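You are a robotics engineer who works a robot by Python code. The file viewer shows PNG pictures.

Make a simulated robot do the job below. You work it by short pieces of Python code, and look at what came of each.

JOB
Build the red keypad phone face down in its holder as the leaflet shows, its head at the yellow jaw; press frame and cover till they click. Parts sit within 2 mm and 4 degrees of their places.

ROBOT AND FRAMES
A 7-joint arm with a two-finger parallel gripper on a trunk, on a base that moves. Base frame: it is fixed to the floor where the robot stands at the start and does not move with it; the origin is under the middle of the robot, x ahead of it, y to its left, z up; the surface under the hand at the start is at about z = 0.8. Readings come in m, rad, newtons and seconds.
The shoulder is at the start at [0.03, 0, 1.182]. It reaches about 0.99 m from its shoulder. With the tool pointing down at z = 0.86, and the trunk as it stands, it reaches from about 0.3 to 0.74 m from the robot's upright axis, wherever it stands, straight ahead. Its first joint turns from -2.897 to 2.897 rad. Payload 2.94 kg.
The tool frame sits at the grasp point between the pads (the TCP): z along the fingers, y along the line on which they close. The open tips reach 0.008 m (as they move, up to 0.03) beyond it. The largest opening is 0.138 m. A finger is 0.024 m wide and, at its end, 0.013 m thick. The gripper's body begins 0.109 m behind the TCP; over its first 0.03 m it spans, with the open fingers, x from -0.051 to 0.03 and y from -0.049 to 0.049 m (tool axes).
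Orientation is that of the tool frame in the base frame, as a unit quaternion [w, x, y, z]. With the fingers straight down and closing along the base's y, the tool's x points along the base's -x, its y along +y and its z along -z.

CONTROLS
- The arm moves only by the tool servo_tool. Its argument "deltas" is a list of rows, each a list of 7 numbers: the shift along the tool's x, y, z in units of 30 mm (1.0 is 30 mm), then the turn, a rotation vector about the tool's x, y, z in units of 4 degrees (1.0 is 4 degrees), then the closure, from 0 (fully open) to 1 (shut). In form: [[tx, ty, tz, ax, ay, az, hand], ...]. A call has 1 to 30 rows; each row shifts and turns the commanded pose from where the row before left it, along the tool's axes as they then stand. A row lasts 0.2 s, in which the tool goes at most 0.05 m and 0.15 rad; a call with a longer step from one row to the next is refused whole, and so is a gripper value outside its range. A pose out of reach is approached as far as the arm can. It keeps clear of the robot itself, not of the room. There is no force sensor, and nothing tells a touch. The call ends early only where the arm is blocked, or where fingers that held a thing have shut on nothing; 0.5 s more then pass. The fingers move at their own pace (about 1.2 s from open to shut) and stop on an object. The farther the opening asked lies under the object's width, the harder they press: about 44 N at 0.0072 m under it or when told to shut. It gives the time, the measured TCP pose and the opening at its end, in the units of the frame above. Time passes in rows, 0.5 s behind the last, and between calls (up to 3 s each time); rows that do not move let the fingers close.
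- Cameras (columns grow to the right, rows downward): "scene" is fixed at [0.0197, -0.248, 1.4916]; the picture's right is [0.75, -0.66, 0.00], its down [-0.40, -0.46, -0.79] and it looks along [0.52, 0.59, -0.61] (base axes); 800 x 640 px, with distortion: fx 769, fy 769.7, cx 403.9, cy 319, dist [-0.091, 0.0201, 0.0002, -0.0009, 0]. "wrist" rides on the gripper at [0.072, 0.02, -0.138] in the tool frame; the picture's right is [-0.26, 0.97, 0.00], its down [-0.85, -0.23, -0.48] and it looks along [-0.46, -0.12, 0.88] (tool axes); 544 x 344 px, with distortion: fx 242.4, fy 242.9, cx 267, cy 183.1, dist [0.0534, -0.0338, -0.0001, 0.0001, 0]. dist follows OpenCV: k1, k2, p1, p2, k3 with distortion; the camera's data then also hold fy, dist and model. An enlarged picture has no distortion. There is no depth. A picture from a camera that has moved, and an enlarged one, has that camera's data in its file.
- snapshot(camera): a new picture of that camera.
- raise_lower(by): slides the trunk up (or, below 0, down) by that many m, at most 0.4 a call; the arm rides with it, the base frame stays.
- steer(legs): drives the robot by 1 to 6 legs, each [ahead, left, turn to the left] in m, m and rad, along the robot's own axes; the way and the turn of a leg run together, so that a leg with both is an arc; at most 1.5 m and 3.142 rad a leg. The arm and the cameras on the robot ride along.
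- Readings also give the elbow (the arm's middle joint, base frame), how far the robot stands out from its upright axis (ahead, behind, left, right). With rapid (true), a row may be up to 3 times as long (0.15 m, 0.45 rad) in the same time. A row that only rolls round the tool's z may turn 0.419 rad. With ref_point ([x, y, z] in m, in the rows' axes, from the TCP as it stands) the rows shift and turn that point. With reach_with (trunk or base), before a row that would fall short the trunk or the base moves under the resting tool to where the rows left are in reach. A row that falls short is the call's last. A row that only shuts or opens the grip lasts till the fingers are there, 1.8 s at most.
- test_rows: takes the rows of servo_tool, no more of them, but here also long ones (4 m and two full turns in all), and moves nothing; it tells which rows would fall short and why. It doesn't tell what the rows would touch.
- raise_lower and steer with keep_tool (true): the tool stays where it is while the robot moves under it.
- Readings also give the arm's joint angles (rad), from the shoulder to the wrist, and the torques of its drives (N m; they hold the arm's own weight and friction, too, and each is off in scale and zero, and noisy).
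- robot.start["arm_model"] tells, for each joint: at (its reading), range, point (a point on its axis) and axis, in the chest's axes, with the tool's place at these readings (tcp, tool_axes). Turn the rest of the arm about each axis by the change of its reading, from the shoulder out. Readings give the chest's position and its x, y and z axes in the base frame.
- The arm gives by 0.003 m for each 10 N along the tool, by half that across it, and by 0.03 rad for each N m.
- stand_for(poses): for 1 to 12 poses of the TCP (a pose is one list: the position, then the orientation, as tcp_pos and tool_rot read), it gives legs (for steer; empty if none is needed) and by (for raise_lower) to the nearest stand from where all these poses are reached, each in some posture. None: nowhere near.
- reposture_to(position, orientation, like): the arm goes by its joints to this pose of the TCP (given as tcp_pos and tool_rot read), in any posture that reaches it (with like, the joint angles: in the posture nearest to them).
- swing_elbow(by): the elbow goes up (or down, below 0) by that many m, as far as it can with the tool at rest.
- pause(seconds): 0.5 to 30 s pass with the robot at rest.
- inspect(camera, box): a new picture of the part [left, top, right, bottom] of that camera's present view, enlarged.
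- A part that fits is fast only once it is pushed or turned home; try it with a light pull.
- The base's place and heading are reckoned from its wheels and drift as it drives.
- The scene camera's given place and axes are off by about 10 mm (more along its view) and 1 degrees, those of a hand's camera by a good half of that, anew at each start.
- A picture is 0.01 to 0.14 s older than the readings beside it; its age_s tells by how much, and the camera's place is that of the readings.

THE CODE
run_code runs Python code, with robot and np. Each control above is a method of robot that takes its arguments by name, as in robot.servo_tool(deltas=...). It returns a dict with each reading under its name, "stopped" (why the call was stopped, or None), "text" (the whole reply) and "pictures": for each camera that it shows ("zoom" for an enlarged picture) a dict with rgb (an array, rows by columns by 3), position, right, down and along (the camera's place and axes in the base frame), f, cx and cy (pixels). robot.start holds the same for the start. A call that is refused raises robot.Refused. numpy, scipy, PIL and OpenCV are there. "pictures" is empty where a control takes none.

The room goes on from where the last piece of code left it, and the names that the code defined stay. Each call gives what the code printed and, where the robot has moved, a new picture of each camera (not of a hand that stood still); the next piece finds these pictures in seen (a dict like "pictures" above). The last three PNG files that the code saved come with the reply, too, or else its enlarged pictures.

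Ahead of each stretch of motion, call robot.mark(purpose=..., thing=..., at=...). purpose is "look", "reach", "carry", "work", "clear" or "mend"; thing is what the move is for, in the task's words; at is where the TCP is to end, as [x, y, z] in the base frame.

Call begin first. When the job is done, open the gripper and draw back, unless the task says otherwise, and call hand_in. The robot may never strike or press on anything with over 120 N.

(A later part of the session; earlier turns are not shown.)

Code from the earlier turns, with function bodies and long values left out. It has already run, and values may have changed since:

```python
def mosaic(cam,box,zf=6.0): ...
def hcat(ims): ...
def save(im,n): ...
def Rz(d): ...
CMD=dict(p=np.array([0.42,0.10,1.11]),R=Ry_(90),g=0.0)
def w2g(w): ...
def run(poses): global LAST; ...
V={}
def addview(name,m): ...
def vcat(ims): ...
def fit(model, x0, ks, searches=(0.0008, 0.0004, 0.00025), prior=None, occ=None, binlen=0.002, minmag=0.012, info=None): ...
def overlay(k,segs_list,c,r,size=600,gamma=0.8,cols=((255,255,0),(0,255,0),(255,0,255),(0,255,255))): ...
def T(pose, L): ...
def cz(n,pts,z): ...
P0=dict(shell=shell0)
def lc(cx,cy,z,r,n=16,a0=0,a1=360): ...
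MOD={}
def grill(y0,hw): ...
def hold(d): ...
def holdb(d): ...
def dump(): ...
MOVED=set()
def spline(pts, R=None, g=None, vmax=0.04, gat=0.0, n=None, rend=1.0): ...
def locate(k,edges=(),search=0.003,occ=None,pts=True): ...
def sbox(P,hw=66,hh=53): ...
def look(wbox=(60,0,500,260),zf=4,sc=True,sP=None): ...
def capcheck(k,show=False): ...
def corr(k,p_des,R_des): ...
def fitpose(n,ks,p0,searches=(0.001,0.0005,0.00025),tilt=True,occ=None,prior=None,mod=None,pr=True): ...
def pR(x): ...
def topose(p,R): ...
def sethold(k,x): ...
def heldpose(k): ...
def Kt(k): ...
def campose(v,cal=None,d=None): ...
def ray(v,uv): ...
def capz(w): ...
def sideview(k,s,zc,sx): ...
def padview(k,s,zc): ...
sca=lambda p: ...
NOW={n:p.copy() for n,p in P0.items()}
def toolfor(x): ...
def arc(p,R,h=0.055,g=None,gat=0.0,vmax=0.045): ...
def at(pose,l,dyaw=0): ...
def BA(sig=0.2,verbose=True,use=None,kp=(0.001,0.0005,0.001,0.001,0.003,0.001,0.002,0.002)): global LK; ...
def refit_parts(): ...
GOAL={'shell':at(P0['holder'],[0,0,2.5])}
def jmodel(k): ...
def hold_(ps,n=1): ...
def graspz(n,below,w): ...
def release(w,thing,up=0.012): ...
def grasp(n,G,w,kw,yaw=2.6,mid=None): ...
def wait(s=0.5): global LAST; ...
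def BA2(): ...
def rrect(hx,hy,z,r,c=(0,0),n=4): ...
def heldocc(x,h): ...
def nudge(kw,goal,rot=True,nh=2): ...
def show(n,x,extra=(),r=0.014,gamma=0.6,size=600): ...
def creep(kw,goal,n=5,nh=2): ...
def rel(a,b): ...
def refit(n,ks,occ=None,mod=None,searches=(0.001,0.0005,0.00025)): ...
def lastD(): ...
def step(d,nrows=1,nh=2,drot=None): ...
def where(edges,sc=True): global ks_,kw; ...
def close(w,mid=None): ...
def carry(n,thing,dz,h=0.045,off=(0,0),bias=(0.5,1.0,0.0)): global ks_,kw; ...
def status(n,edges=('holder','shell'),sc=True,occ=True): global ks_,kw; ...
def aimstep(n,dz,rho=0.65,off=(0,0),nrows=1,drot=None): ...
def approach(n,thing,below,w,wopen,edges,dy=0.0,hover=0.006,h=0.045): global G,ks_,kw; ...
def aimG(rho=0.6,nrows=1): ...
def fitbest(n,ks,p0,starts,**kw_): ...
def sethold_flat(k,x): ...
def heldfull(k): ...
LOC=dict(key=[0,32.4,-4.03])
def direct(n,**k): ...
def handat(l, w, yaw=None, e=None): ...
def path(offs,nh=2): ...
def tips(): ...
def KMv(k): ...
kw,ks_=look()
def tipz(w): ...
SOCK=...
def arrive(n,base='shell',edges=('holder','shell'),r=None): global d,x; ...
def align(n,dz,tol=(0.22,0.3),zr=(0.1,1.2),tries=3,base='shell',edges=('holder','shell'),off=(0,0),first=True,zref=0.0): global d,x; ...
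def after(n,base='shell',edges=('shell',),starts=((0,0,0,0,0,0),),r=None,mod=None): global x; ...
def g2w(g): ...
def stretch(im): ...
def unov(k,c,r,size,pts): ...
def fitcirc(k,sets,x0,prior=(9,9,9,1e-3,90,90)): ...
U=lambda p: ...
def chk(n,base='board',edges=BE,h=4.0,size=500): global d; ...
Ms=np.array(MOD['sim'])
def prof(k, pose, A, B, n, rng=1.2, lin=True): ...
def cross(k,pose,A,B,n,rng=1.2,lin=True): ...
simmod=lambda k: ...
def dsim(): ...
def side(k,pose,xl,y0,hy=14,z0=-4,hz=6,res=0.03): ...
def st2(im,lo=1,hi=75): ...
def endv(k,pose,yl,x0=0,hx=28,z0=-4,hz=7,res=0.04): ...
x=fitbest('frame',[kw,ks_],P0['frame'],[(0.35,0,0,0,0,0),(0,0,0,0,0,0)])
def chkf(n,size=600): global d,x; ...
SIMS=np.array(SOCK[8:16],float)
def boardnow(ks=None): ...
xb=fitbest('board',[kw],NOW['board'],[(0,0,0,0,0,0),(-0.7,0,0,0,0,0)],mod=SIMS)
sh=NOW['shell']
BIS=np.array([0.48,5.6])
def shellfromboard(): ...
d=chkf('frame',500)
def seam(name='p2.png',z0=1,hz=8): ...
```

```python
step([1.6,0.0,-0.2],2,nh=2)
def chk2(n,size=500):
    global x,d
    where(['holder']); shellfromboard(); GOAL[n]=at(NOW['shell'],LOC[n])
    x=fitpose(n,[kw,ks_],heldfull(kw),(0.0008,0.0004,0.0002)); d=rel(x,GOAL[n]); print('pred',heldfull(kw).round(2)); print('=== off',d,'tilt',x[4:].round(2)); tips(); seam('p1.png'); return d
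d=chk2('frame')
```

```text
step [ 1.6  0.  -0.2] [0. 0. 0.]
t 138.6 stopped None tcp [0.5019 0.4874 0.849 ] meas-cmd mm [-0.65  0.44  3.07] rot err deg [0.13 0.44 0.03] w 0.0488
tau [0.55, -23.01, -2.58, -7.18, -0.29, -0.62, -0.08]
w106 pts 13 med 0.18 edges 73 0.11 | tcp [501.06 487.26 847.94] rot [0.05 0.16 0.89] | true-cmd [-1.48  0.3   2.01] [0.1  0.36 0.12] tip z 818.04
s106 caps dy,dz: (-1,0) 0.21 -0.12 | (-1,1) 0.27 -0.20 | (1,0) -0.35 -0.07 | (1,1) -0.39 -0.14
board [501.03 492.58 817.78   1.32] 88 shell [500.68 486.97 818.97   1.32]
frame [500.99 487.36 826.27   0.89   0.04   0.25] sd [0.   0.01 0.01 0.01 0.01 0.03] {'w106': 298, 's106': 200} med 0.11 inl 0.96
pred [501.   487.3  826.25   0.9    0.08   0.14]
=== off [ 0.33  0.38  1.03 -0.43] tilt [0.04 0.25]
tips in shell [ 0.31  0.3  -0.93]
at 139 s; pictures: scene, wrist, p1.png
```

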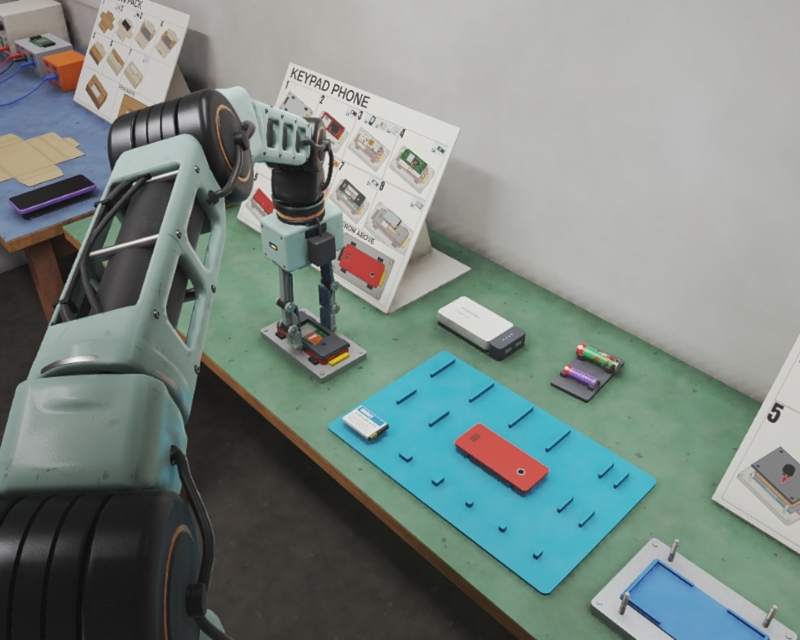

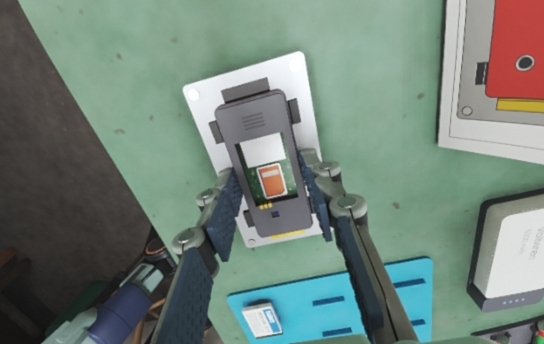

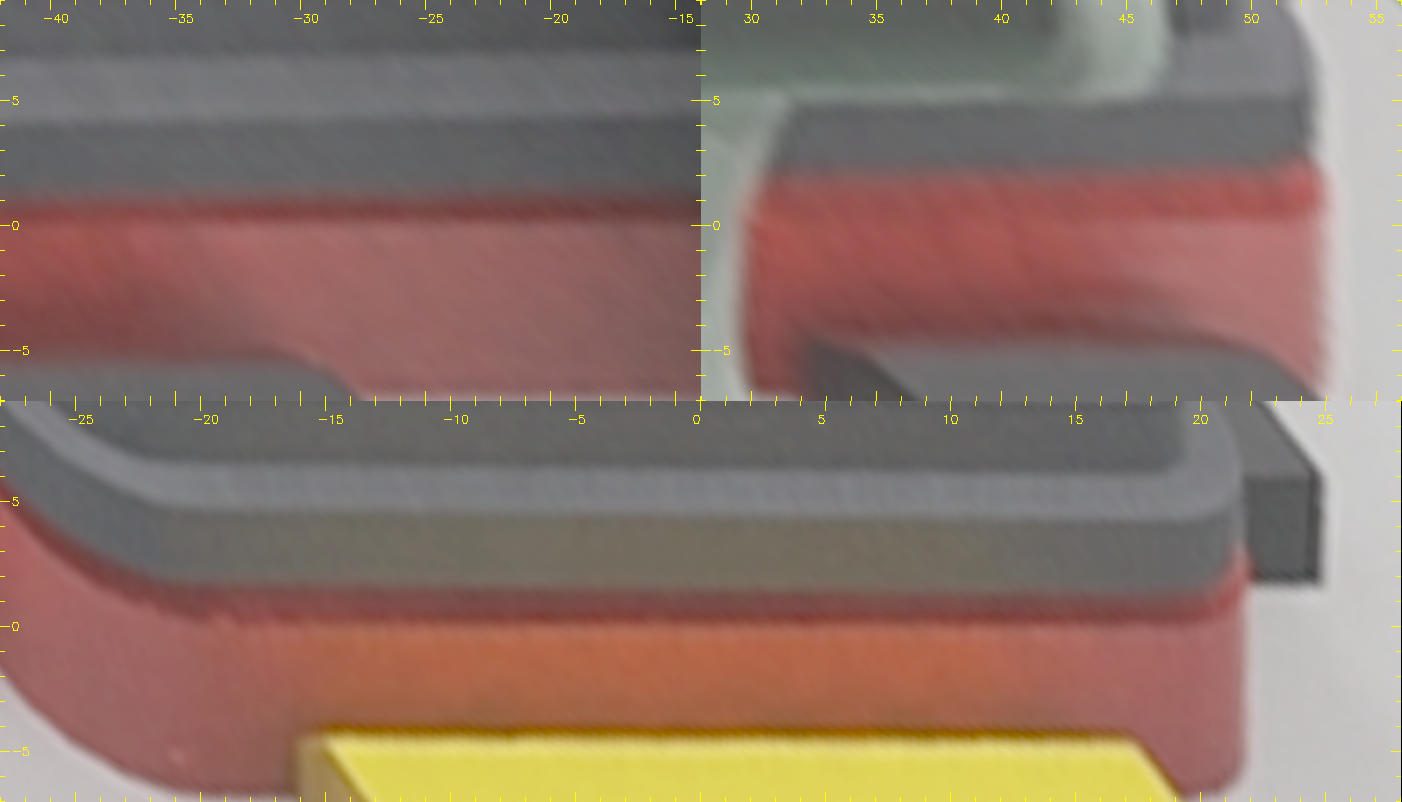

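```python
xb=fitpose('board',[kw,ks_],NOW['board'],(0.0005,0.00025),mod=SIMS,prior=[3,3,3,1,0.3,0.3])
step([-0.75,-0.5,0.0],1,nh=3,drot=[0,-0.05,0.48]); d=chk2('frame')
xb=fitpose('board',[kw,ks_],NOW['board'],(0.0005,0.00025),mod=SIMS,prior=[3,3,3,1,0.3,0.3])
```

```text
board [501.03 492.56 817.74   1.31   0.06  -0.2 ] sd [0.02 0.01 0.02 0.06 0.08 0.1 ] {'w106': 88, 's106': 69} med 0.09 inl 0.97
step [-0.75 -0.5   0.  ] [ 0.   -0.05  0.48]
t 139.5 stopped None tcp [0.5018 0.4874 0.849 ] meas-cmd mm [0.   0.94 3.07] rot err deg [0.13 0.17 0.04] w 0.0488
tau [0.68, -21.44, -2.43, -5.64, -0.37, 0.2, -0.15]
w107 pts 13 med 0.22 edges 73 0.12 | tcp [501.   487.31 847.93] rot [ 0.07 -0.14  1.33] | true-cmd [-0.79  0.85  2.01] [0.12 0.11 0.08] tip z 818.04
s107 caps dy,dz: (-1,0) 0.17 -0.15 | (-1,1) 0.26 -0.27 | (1,0) -0.31 -0.17 | (1,1) -0.41 -0.19
board [501.03 492.56 817.78   1.32] 88 shell [500.68 486.95 818.97   1.32]
frame [501.05 487.43 826.28   1.34   0.04  -0.07] sd [0.   0.01 0.01 0.01 0.02 0.03] {'w107': 297, 's107': 200} med 0.12 inl 0.96
pred [501.05 487.36 826.25   1.34   0.1   -0.17]
=== off [0.39 0.47 1.04 0.02] tilt [ 0.04 -0.07]
tips in shell [ 0.41  0.38 -0.93]
board [501.02 492.54 817.75   1.33   0.03  -0.2 ] sd [0.02 0.01 0.02 0.06 0.07 0.1 ] {'w107': 88, 's107': 69} med 0.08 inl 0.99
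at 140 s; pictures: scene, wrist, p1.png
```

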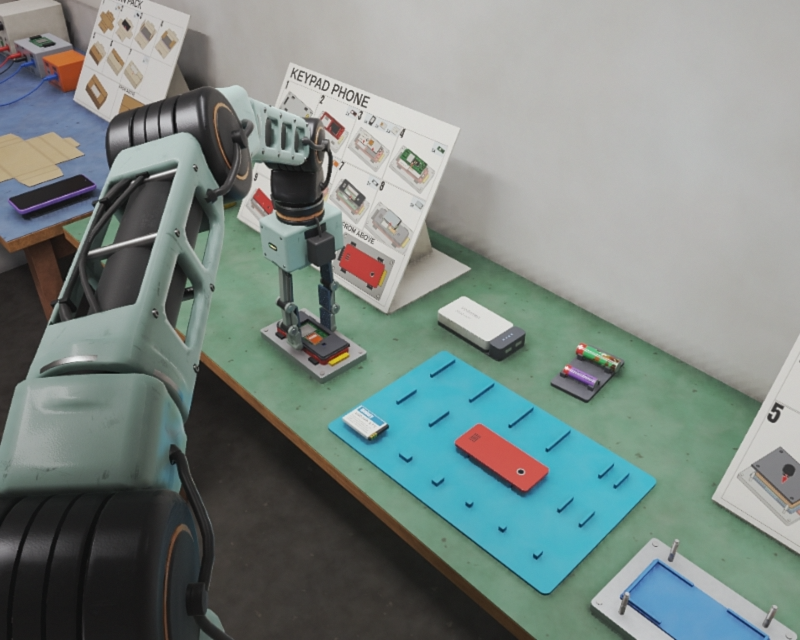

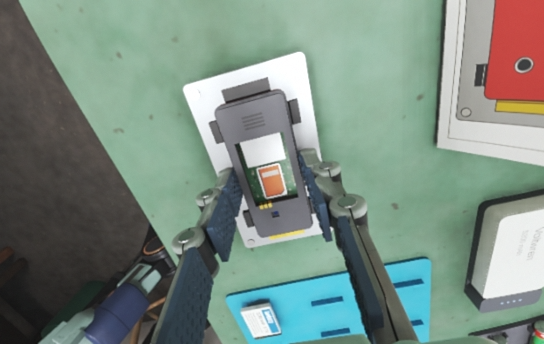

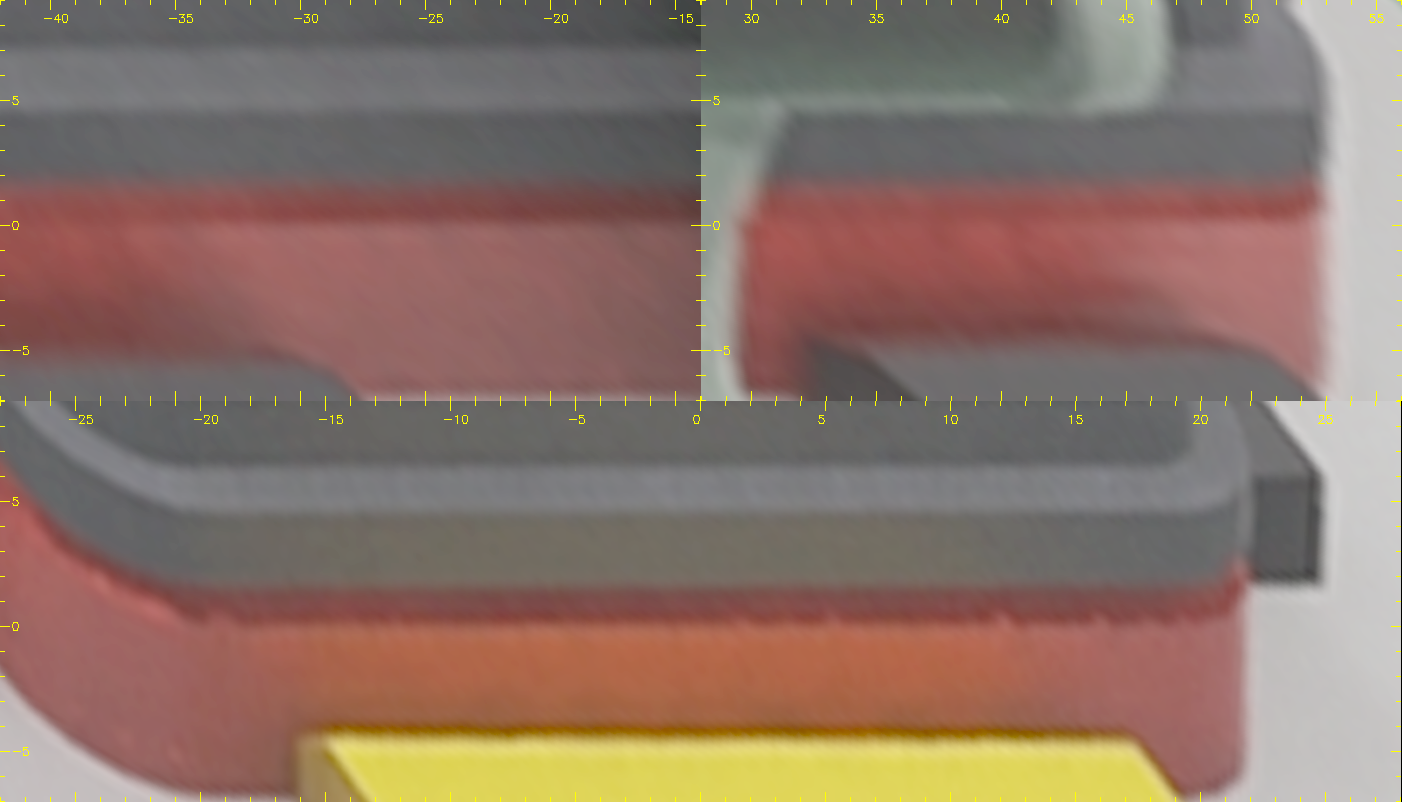

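```python
step([-0.45,-0.5,0.1],1,nh=3); d=chk2('frame')
```

```text
step [-0.45 -0.5   0.1 ] [0. 0. 0.]
t 140.4 stopped None tcp [0.5018 0.4872 0.849 ] meas-cmd mm [0.45 1.24 2.97] rot err deg [0.13 0.33 0.04] w 0.0488
tau [0.34, -21.29, -2.5, -5.61, -0.42, 0.17, -0.15]
w108 pts 13 med 0.2 edges 73 0.11 | tcp [501.   487.11 847.91] rot [ 0.17 -0.07  1.3 ] | true-cmd [-0.34  1.15  1.88] [0.22 0.18 0.05] tip z 818.01
s108 caps dy,dz: (-1,0) 0.21 -0.07 | (-1,1) 0.35 -0.17 | (1,0) -0.27 -0.06 | (1,1) -0.31 -0.05
board [501.02 492.53 817.78   1.34] 88 shell [500.67 486.92 818.97   1.34]
frame [501.02 487.25 826.24   1.3    0.18  -0.01] sd [0.   0.01 0.01 0.01 0.01 0.03] {'w108': 293, 's108': 201} med 0.11 inl 0.95
pred [501.02 487.2  826.22   1.31   0.2   -0.1 ]
=== off [ 0.36  0.32  1.   -0.04] tilt [ 0.18 -0.01]
tips in shell [ 0.38  0.27 -0.96]
at 140 s; pictures: scene, wrist, p1.png
```

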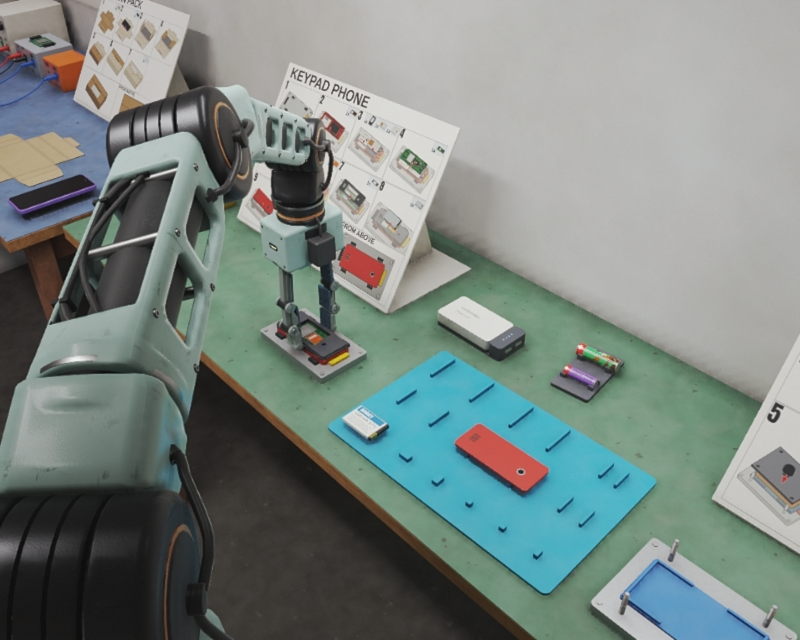

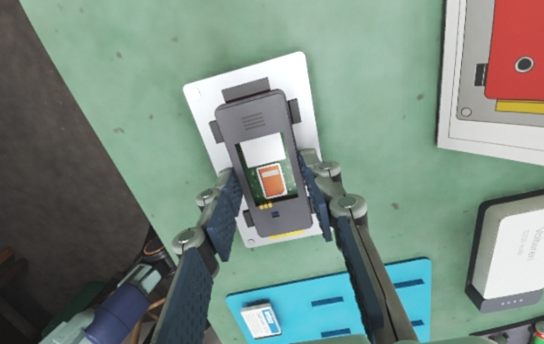

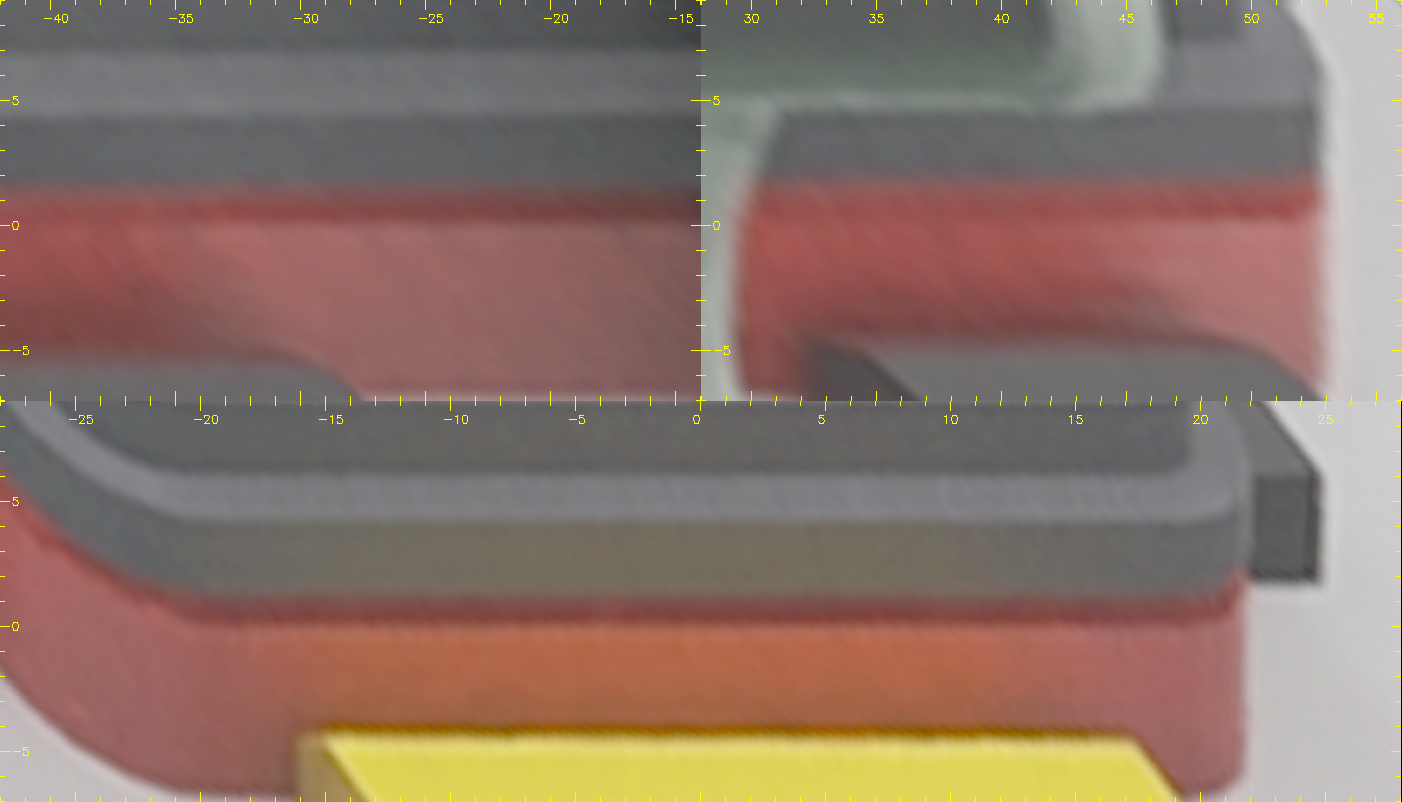

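```python
robot.mark(purpose='work',thing='frame',at=[float(t) for t in toolfor(GOAL['frame'])[0]])
path([(-0.7,-0.3,-1.2),(-0.8,-0.3,-3.2),(-0.8,-0.3,-5.2)],nh=2); d=chk2('frame')
```

```text
t 141.5 stopped None tcp [0.5007 0.4869 0.8469] meas-cmd mm [0.15 1.24 6.07] rot err deg [0.13 0.17 0.04] w 0.0488
tau [0.52, -17.15, -1.94, -4.02, -0.32, -0.28, -0.17]
w109 pts 13 med 0.21 edges 73 0.12 | tcp [500.42 486.2  846.85] rot [ 0.19 -0.12  1.34] | true-cmd [-0.12  0.55  6.02] [0.24 0.13 0.09] tip z 816.95
s109 caps dy,dz: (-1,0) 0.14 -0.11 | (-1,1) 0.24 -0.16 | (1,0) -0.55 0.01 | (1,1) -0.38 -0.13
board [500.79 492.06 817.78   1.38] 88 shell [500.44 486.45 818.97   1.38]
frame [500.44 486.36 825.11   1.33   0.04  -0.06] sd [0.   0.01 0.01 0.01 0.01 0.03] {'w109': 296, 's109': 200} med 0.1 inl 0.96
pred [500.46 486.3  825.16   1.35   0.22  -0.15]
=== off [-0.01 -0.09 -0.13 -0.05] tilt [ 0.04 -0.06]
tips in shell [ 0.04 -0.15 -2.02]
at 142 s; pictures: scene, wrist, p1.png
```

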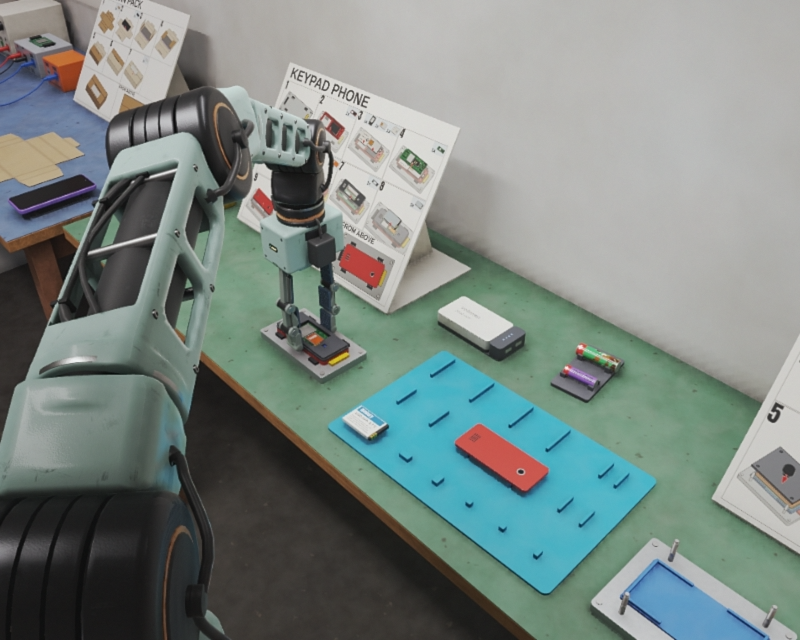

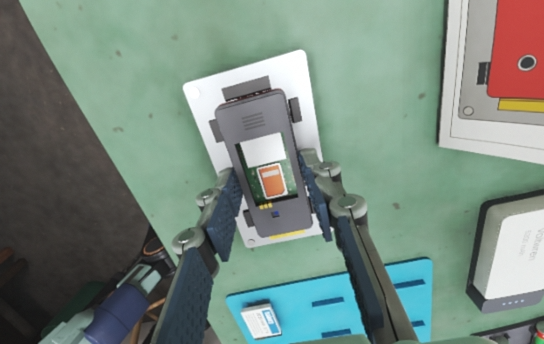

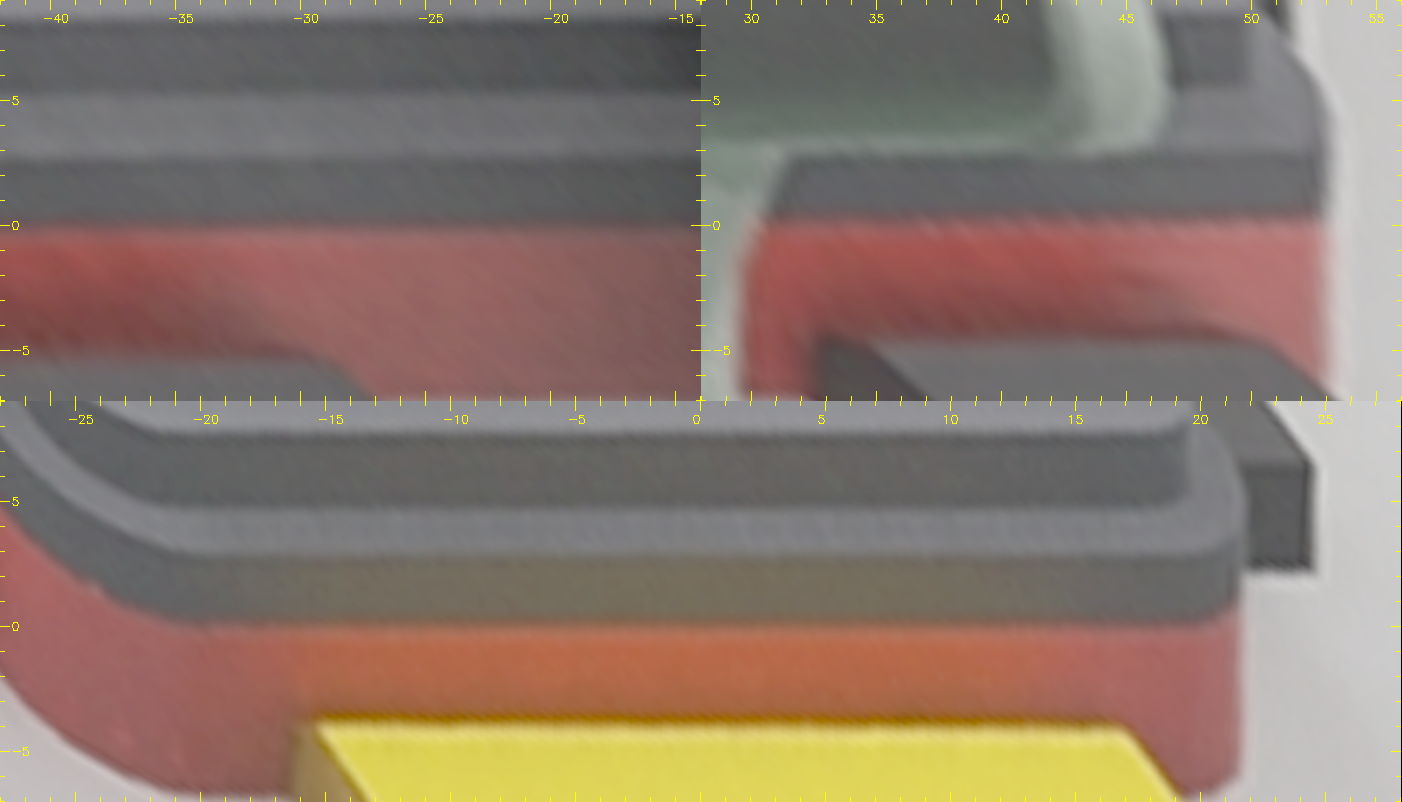

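```python
p0=CMD['p'].copy(); R0=CMD['R'].copy(); g0=CMD['g']; g1=w2g(0.0462)
r=run([(p0+[0,0,-0.002],R0,g0),(p0+[0,0,-0.004],R0,g0),(p0+[0,0,-0.004],R0,g0),(p0+[0.0001,0.0003,0.001],R0,g0),(p0+[0.0002,0.0007,0.006],R0,g1),(p0+[0.0002,0.0008,0.008],R0,g1),(p0+[0.0002,0.0008,0.008],R0,g1),(p0+[0.0002,0.0008,0.008],R0,g1)]); print(r['joint torques'])
where(['holder']); x=fitpose('frame',[kw,ks_],heldfull(kw),(0.0008,0.0004,0.0002))
xb=fitbest('board',[kw,ks_],np.r_[T(x,[0.48,5.65,-7.38])*1000,x[3]],[(0,0,0,0,0,0),(0,0,825.15-x[2],0,0,0)],mod=SIMS); print('board in frame',rel(xb,x))
NOW['shell']=np.r_[T(x,[0,0,-6.2])*1000,x[3]]; seam('p1.png',z0=-1,hz=10)
```

```text
t 143.2 stopped None tcp [0.5008 0.4872 0.8471] meas-cmd mm [ 0.05  0.74 -1.73] rot err deg [ 0.21  0.25 -0.12] w 0.0488
[-0.21, -26.11, -2.24, -7.89, -0.1, 0.19, -0.19]
w110 pts 13 med 0.2 edges 73 0.11 | tcp [500.27 486.08 847.44] rot [ 0.21 -0.16  1.29] | true-cmd [-0.48 -0.38 -1.39] [0.26 0.09 0.03] tip z 817.54
s110 caps dy,dz: (-1,0) -0.02 -0.06 | (-1,1) -0.03 -0.09 | (1,0) -0.17 -0.10 | (1,1) -0.22 -0.12
frame [500.3  486.24 825.72   1.27  -0.04  -0.04] sd [0.   0.01 0.01 0.01 0.01 0.03] {'w110': 297, 's110': 200} med 0.1 inl 0.97
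[500.64 491.88 818.25   1.29   0.05  -0.23] {'w110': 88, 's110': 74} 0.09 157
[500.64 491.88 818.25   1.29   0.05  -0.23] {'w110': 88, 's110': 74} 0.09 157
board in frame [ 0.46  5.63 -7.47  0.02]
at 143 s; pictures: scene, wrist, p1.png
```

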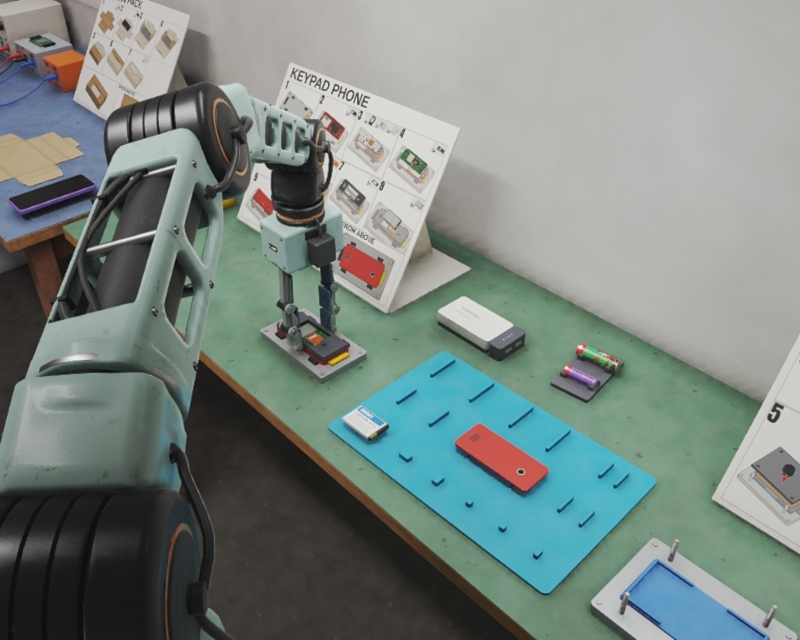

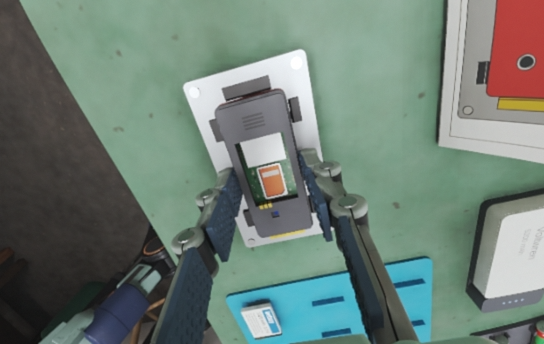

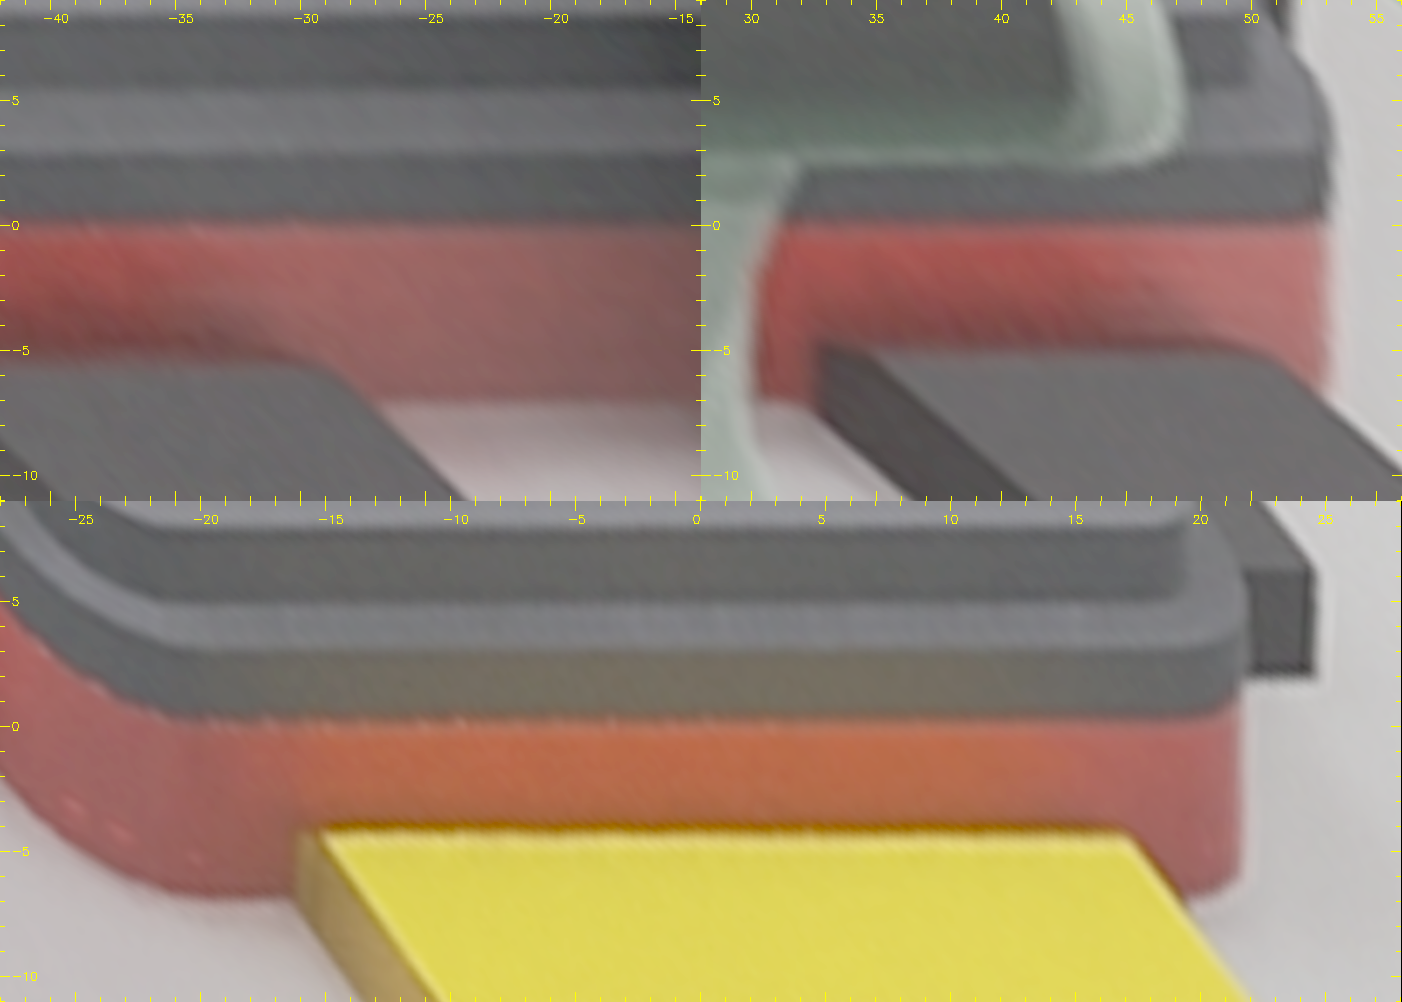

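```python
p0=CMD['p'].copy(); R0=CMD['R'].copy(); g0=CMD['g']; p1=p0+np.array([0.2,0.3,-1.1])/1000
robot.mark(purpose='clear',thing='frame',at=[float(t) for t in p1])
r=run([(p1,R0,g0),(p1,R0,g0),(p1,R0,w2g(0.054))])
where(['holder']); x=fitbest('frame',[kw,ks_],np.r_[500.4,486.4,825.2,1.27],[(0,0,0,0,0,0),(0.4,0.4,0,0,0,0)])
xb=fitbest('board',[kw,ks_],np.r_[T(x,[0.48,5.65,-7.45])*1000,x[3]],[(0,0,0,0,0,0)],mod=SIMS); print('board in frame',rel(xb,x))
NOW['frame']=x[:4].copy(); NOW['board']=xb[:4].copy(); NOW['shell']=np.r_[x[:2],818.97,x[3]]
xs=fitbest('sim',[kw,ks_],at(NOW['board'],[0.29,-13.08,0.79]),[(0,0,0,0,0,0)],mod=Ms[4:]); print('sim in board',rel(xs,xb))
show('frame',x,r=0.068,size=800,gamma=0.7)
print(np.array(MOD['batt']).round(2).reshape(-1,6))
addview('sB',mosaic('scene',[330,395,400,450])); save(hcat([overlay(k,[T(P0['batt'],MOD['batt'])],P0['batt'][:3]/1000,0.036,800) for k in ('sB','w91')]),'p2.png')
```

```text
t 144.3 stopped None tcp [0.5012 0.4876 0.8466] meas-cmd mm [ 0.25  0.84 -1.13] rot err deg [0.21 0.25 0.04] w 0.0543
w111 pts 13 med 0.23 edges 74 0.11 | tcp [500.64 486.54 846.89] rot [ 0.23 -0.13  1.33] | true-cmd [-0.3  -0.22 -0.83] [0.28 0.13 0.08] tip z 817.23
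s111 caps dy,dz: (-1,0) -0.19 -0.04 | (-1,1) -0.05 -0.11 | (1,0) 0.26 0.00 | (1,1) 0.24 -0.04
[500.37 486.29 825.2    1.27   0.     0.02] {'w111': 299, 's111': 209} 0.1 492
[500.37 486.29 825.2    1.27   0.     0.02] {'w111': 299, 's111': 209} 0.1 492
[500.69 491.94 817.74   1.35   0.06  -0.15] {'w111': 88, 's111': 74} 0.07 157
board in frame [ 0.45  5.64 -7.46  0.07]
[501.28 478.86 818.57   1.03   0.65  -0.12] {'w111': 20, 's111': 20} 0.04 40
sim in board [  0.28 -13.09   0.83  -0.31]
[[  6.64 -19.     0.     6.64  23.     0.  ]
 [ 16.17 -19.     0.    16.17  23.     0.  ]
 [  7.64 -20.     0.    15.17 -20.     0.  ]
 [  7.64  24.     0.    15.17  24.     0.  ]
 [-14.05 -25.7    0.1  -14.05 -23.6    0.1 ]
 [-11.45 -25.7    0.1  -11.45 -23.6    0.1 ]
 [-10.55 -25.7    0.1  -10.55 -23.6    0.1 ]
 [ -7.95 -25.7    0.1   -7.95 -23.6    0.1 ]
 [ -7.05 -25.7    0.1   -7.05 -23.6    0.1 ]
 [ -4.45 -25.7    0.1   -4.45 -23.6    0.1 ]]
at 144 s; pictures: scene, wrist, p1.png, p2.png
```

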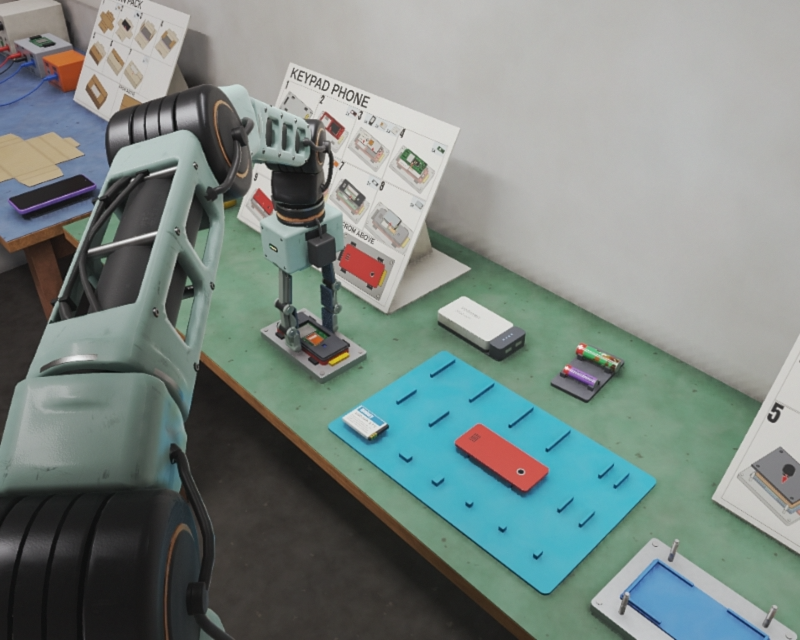

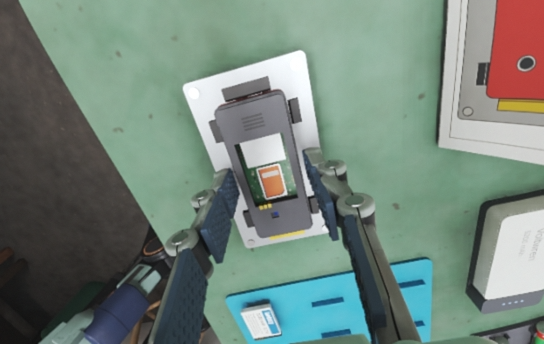

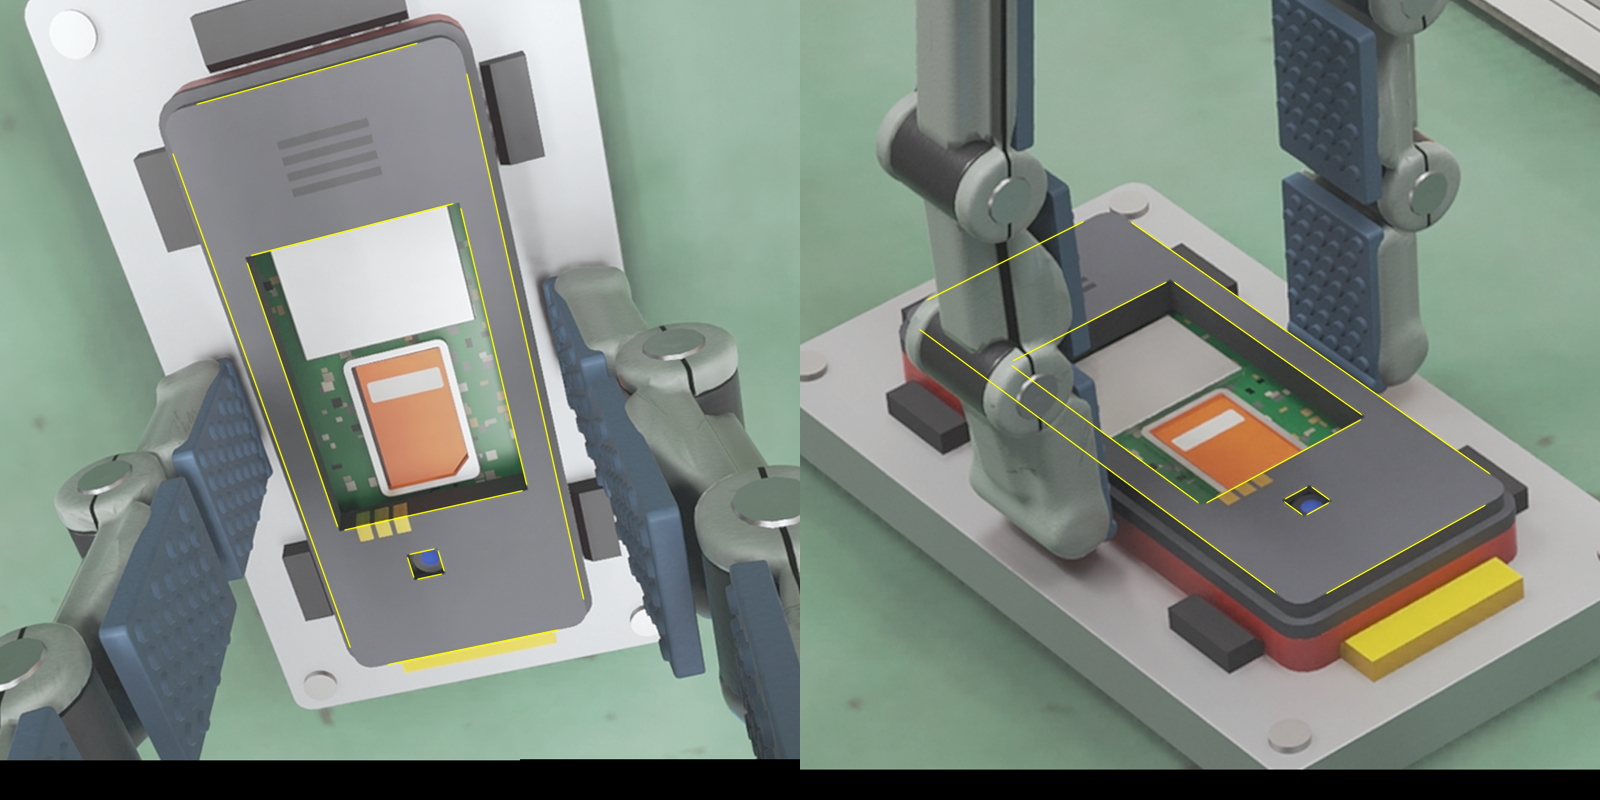

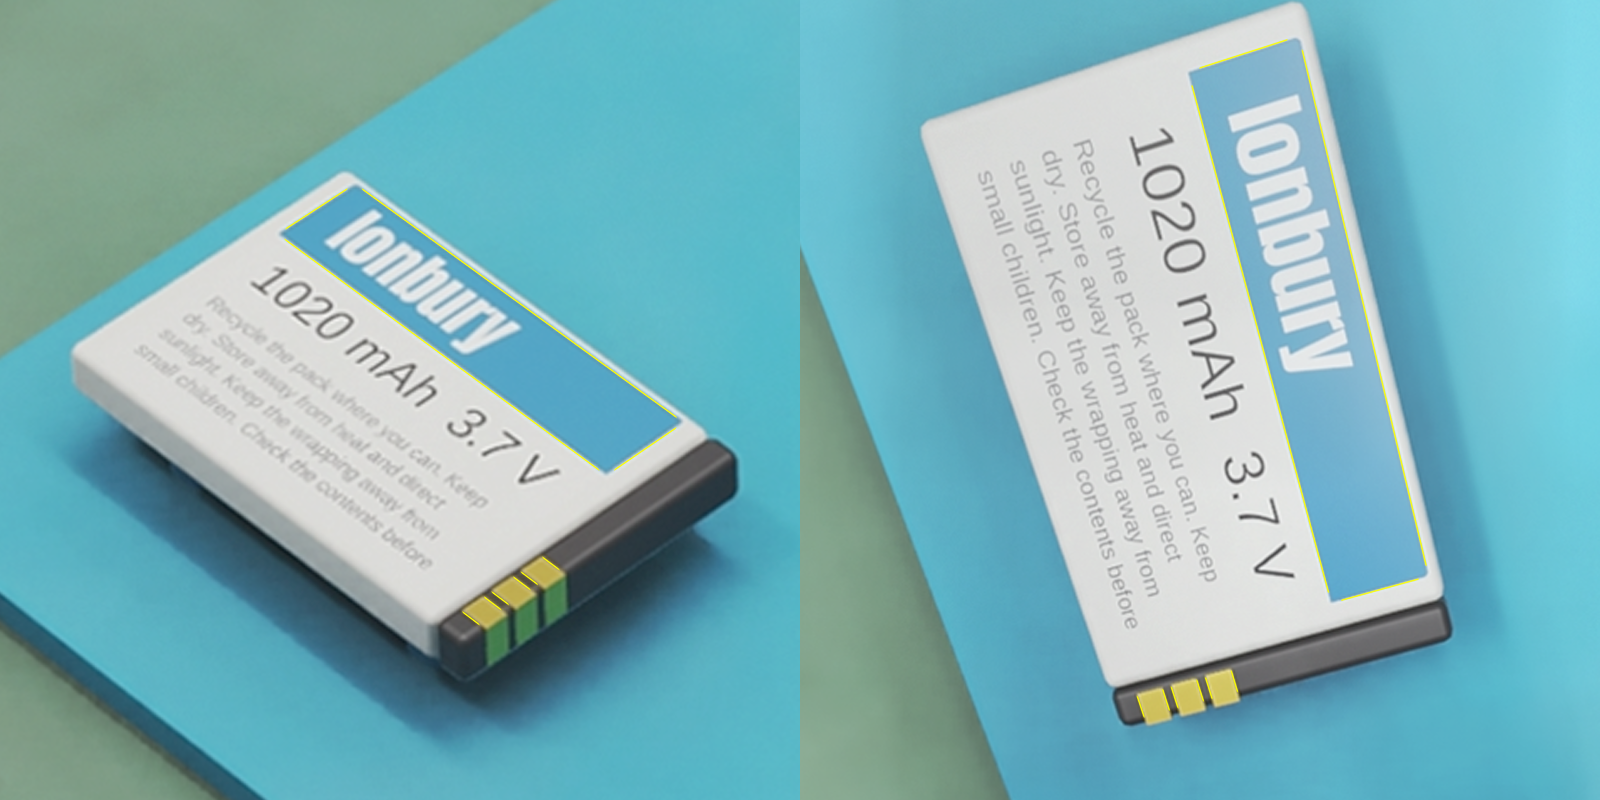

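```python
EM=np.array([-0.2,-0.1,-0.7])
approach('batt','battery',3.6,0.034,0.043,['batt'],dy=0.0,hover=0.0,h=0.03)
```

```text
t 146.3 stopped None tcp [0.4482 0.3    0.841 ] meas-cmd mm [ 0.14 -1.86 -2.57] rot err deg [ 0.08  0.18 -0.12] w 0.0431
w112 pts 8 med 0.17 edges 56 0.07 | tcp [448.73 300.77 841.94] rot [0.06 0.2  2.35] | true-cmd [ 0.67 -1.1  -1.64] [ 0.06  0.3  -0.2 ] tip z 811.92
w112 caps dy,dz: (-1,0) -0.29 0.00 | (-1,1) -0.28 -0.01 | (1,0) 0.24 -0.03 | (1,1) 0.24 0.01
s112 caps dy,dz: (-1,0) -0.30 -0.09 | (-1,1) -0.30 -0.10 | (1,0) 0.22 -0.15 | (1,1) 0.18 -0.14
off grasp [ 0.87 -1.   -0.94]
at 146 s; pictures: scene, wrist, p1.png
```

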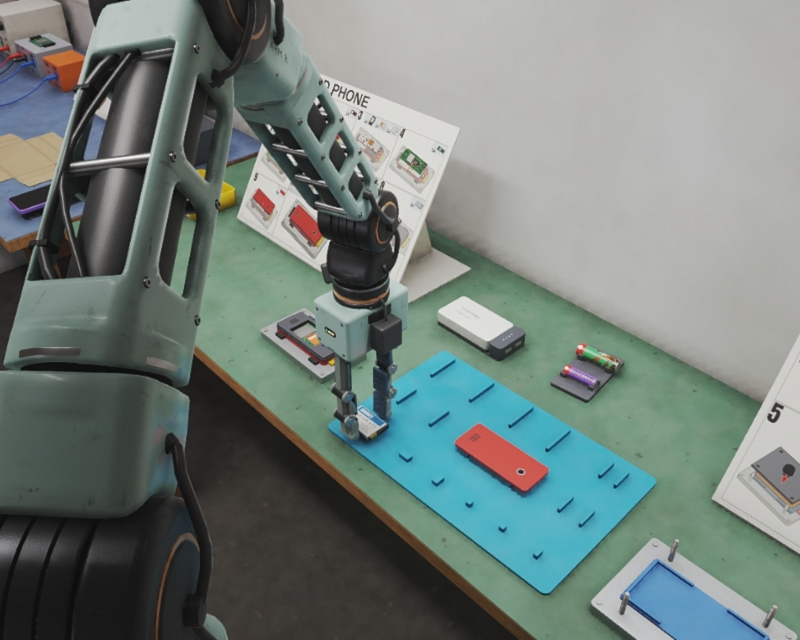

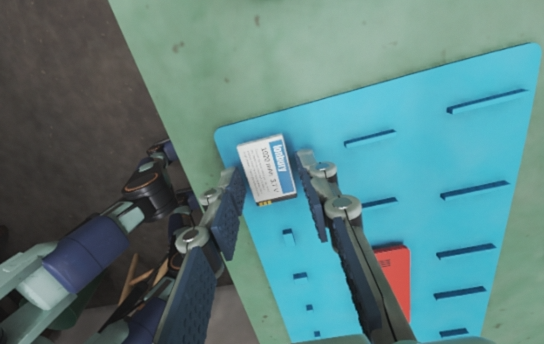

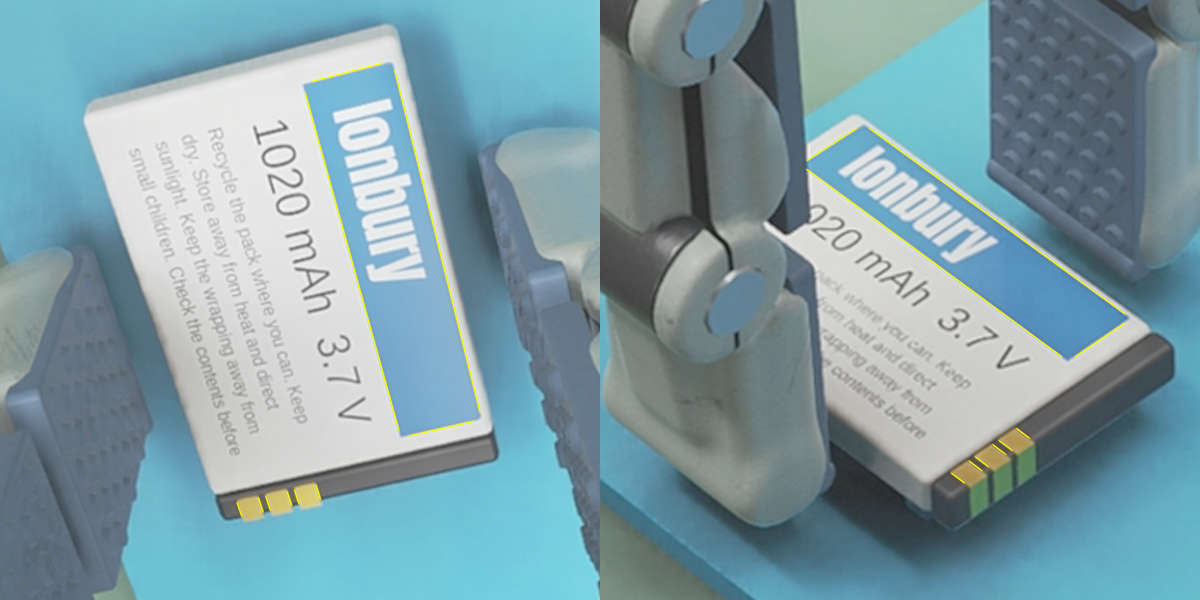

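```python
def silh(pose,views,H,r0=0.8,rng=2.0):
    # views: list of (k, axis, sign, L0, (a,b)); returns rows (k,axis,sign, L + r*c = val)
    out=[]
    for k,ax,sg,L0,(a,b) in views:
        o=(campose(V[k])[0]*1000-pose[:3])@Rz(pose[3]); u=sg*o[ax]-L0; z=0.0 if u<0 else -H
        e=np.zeros(3); e[ax]=sg; f=np.zeros(3); f[1-ax]=1
        c=np.mean([cross(k,pose,e*L0+f*a+[0,0,z],e*L0+f*b+[0,0,z],e,rng,lin) for lin in (True,False)])
        t=abs(u)/(o[2]-z); coef=1+t-np.hypot(1,t)
        out.append((k,ax,sg,round(L0+c,2),round(coef,2))); print(out[-1],'L(r=%.1f)='%r0,round(L0+c+coef*r0,2),'edge','top' if z==0 else 'bottom')
    return out
pb=P0['batt']
o=silh(pb,[(k,1,1,26.5,(-13,4)) for k in ('w112','w91','sB')]+[(k,1,-1,26.5,(0,14)) for k in ('w112','w91','sB')]+[(k,0,-1,17,(-18,20)) for k in ('w112','w91')]+[(k,0,1,17,(-25.3,-24)) for k in ('w112','w91','sB')],5.5,rng=1.5)
close(0.0305,mid=0.038); MOVED.add('batt')
p,R=where([]); x=fitbest('batt',[kw,ks_],P0['batt'],[(0.75,0,0,-0.2,0,0)]); sethold_flat(kw,x); show('batt',x,r=0.033,size=500)
```

```text
('w112', 1, 1, np.float64(26.18), np.float64(0.26)) L(r=0.8)= 26.39 edge bottom
('w91', 1, 1, np.float64(26.32), np.float64(0.12)) L(r=0.8)= 26.41 edge top
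('sB', 1, 1, np.float64(26.0), np.float64(0.53)) L(r=0.8)= 26.43 edge top
('w112', 1, -1, np.float64(25.98), np.float64(0.45)) L(r=0.8)= 26.34 edge top
('w91', 1, -1, np.float64(26.38), np.float64(0.19)) L(r=0.8)= 26.53 edge top
('sB', 1, -1, np.float64(25.86), np.float64(0.5)) L(r=0.8)= 26.26 edge bottom
('w112', 0, -1, np.float64(16.39), np.float64(0.21)) L(r=0.8)= 16.55 edge top
('w91', 0, -1, np.float64(16.49), np.float64(0.2)) L(r=0.8)= 16.65 edge top
('w112', 0, 1, np.float64(16.76), np.float64(0.02)) L(r=0.8)= 16.77 edge bottom
('w91', 0, 1, np.float64(17.2), np.float64(0.01)) L(r=0.8)= 17.22 edge bottom
('sB', 0, 1, np.float64(16.82), np.float64(0.48)) L(r=0.8)= 17.2 edge top
t 147.4 stopped None tcp [0.4483 0.3    0.8411] meas-cmd mm [ 0.24 -1.86 -2.47] rot err deg [-0.09  0.34  0.04] w 0.0337
w113 pts 6 med 0.19 edges 0 0 | tcp [448.73 300.85 842.18] rot [0.01 0.2  2.65] | true-cmd [ 0.67 -1.02 -1.4 ] [0.01 0.3  0.1 ] tip z 812.23
s113 caps dy,dz: (-1,0) 0.23 0.27 | (-1,1) 0.26 0.27 | (1,0) -0.13 -0.01 | (1,1) -0.15 -0.01
[448.32 301.86 816.58   2.62  -0.4   -0.11] {'w113': 55, 's113': 58} 0.06 108
in hand: offset (x,y,z like base) mm [ -0.28   1.03 -25.59] top above tips 4.35 rot [-0.42 -0.31 -0.03]
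at 147 s; pictures: scene, wrist, p1.png
```

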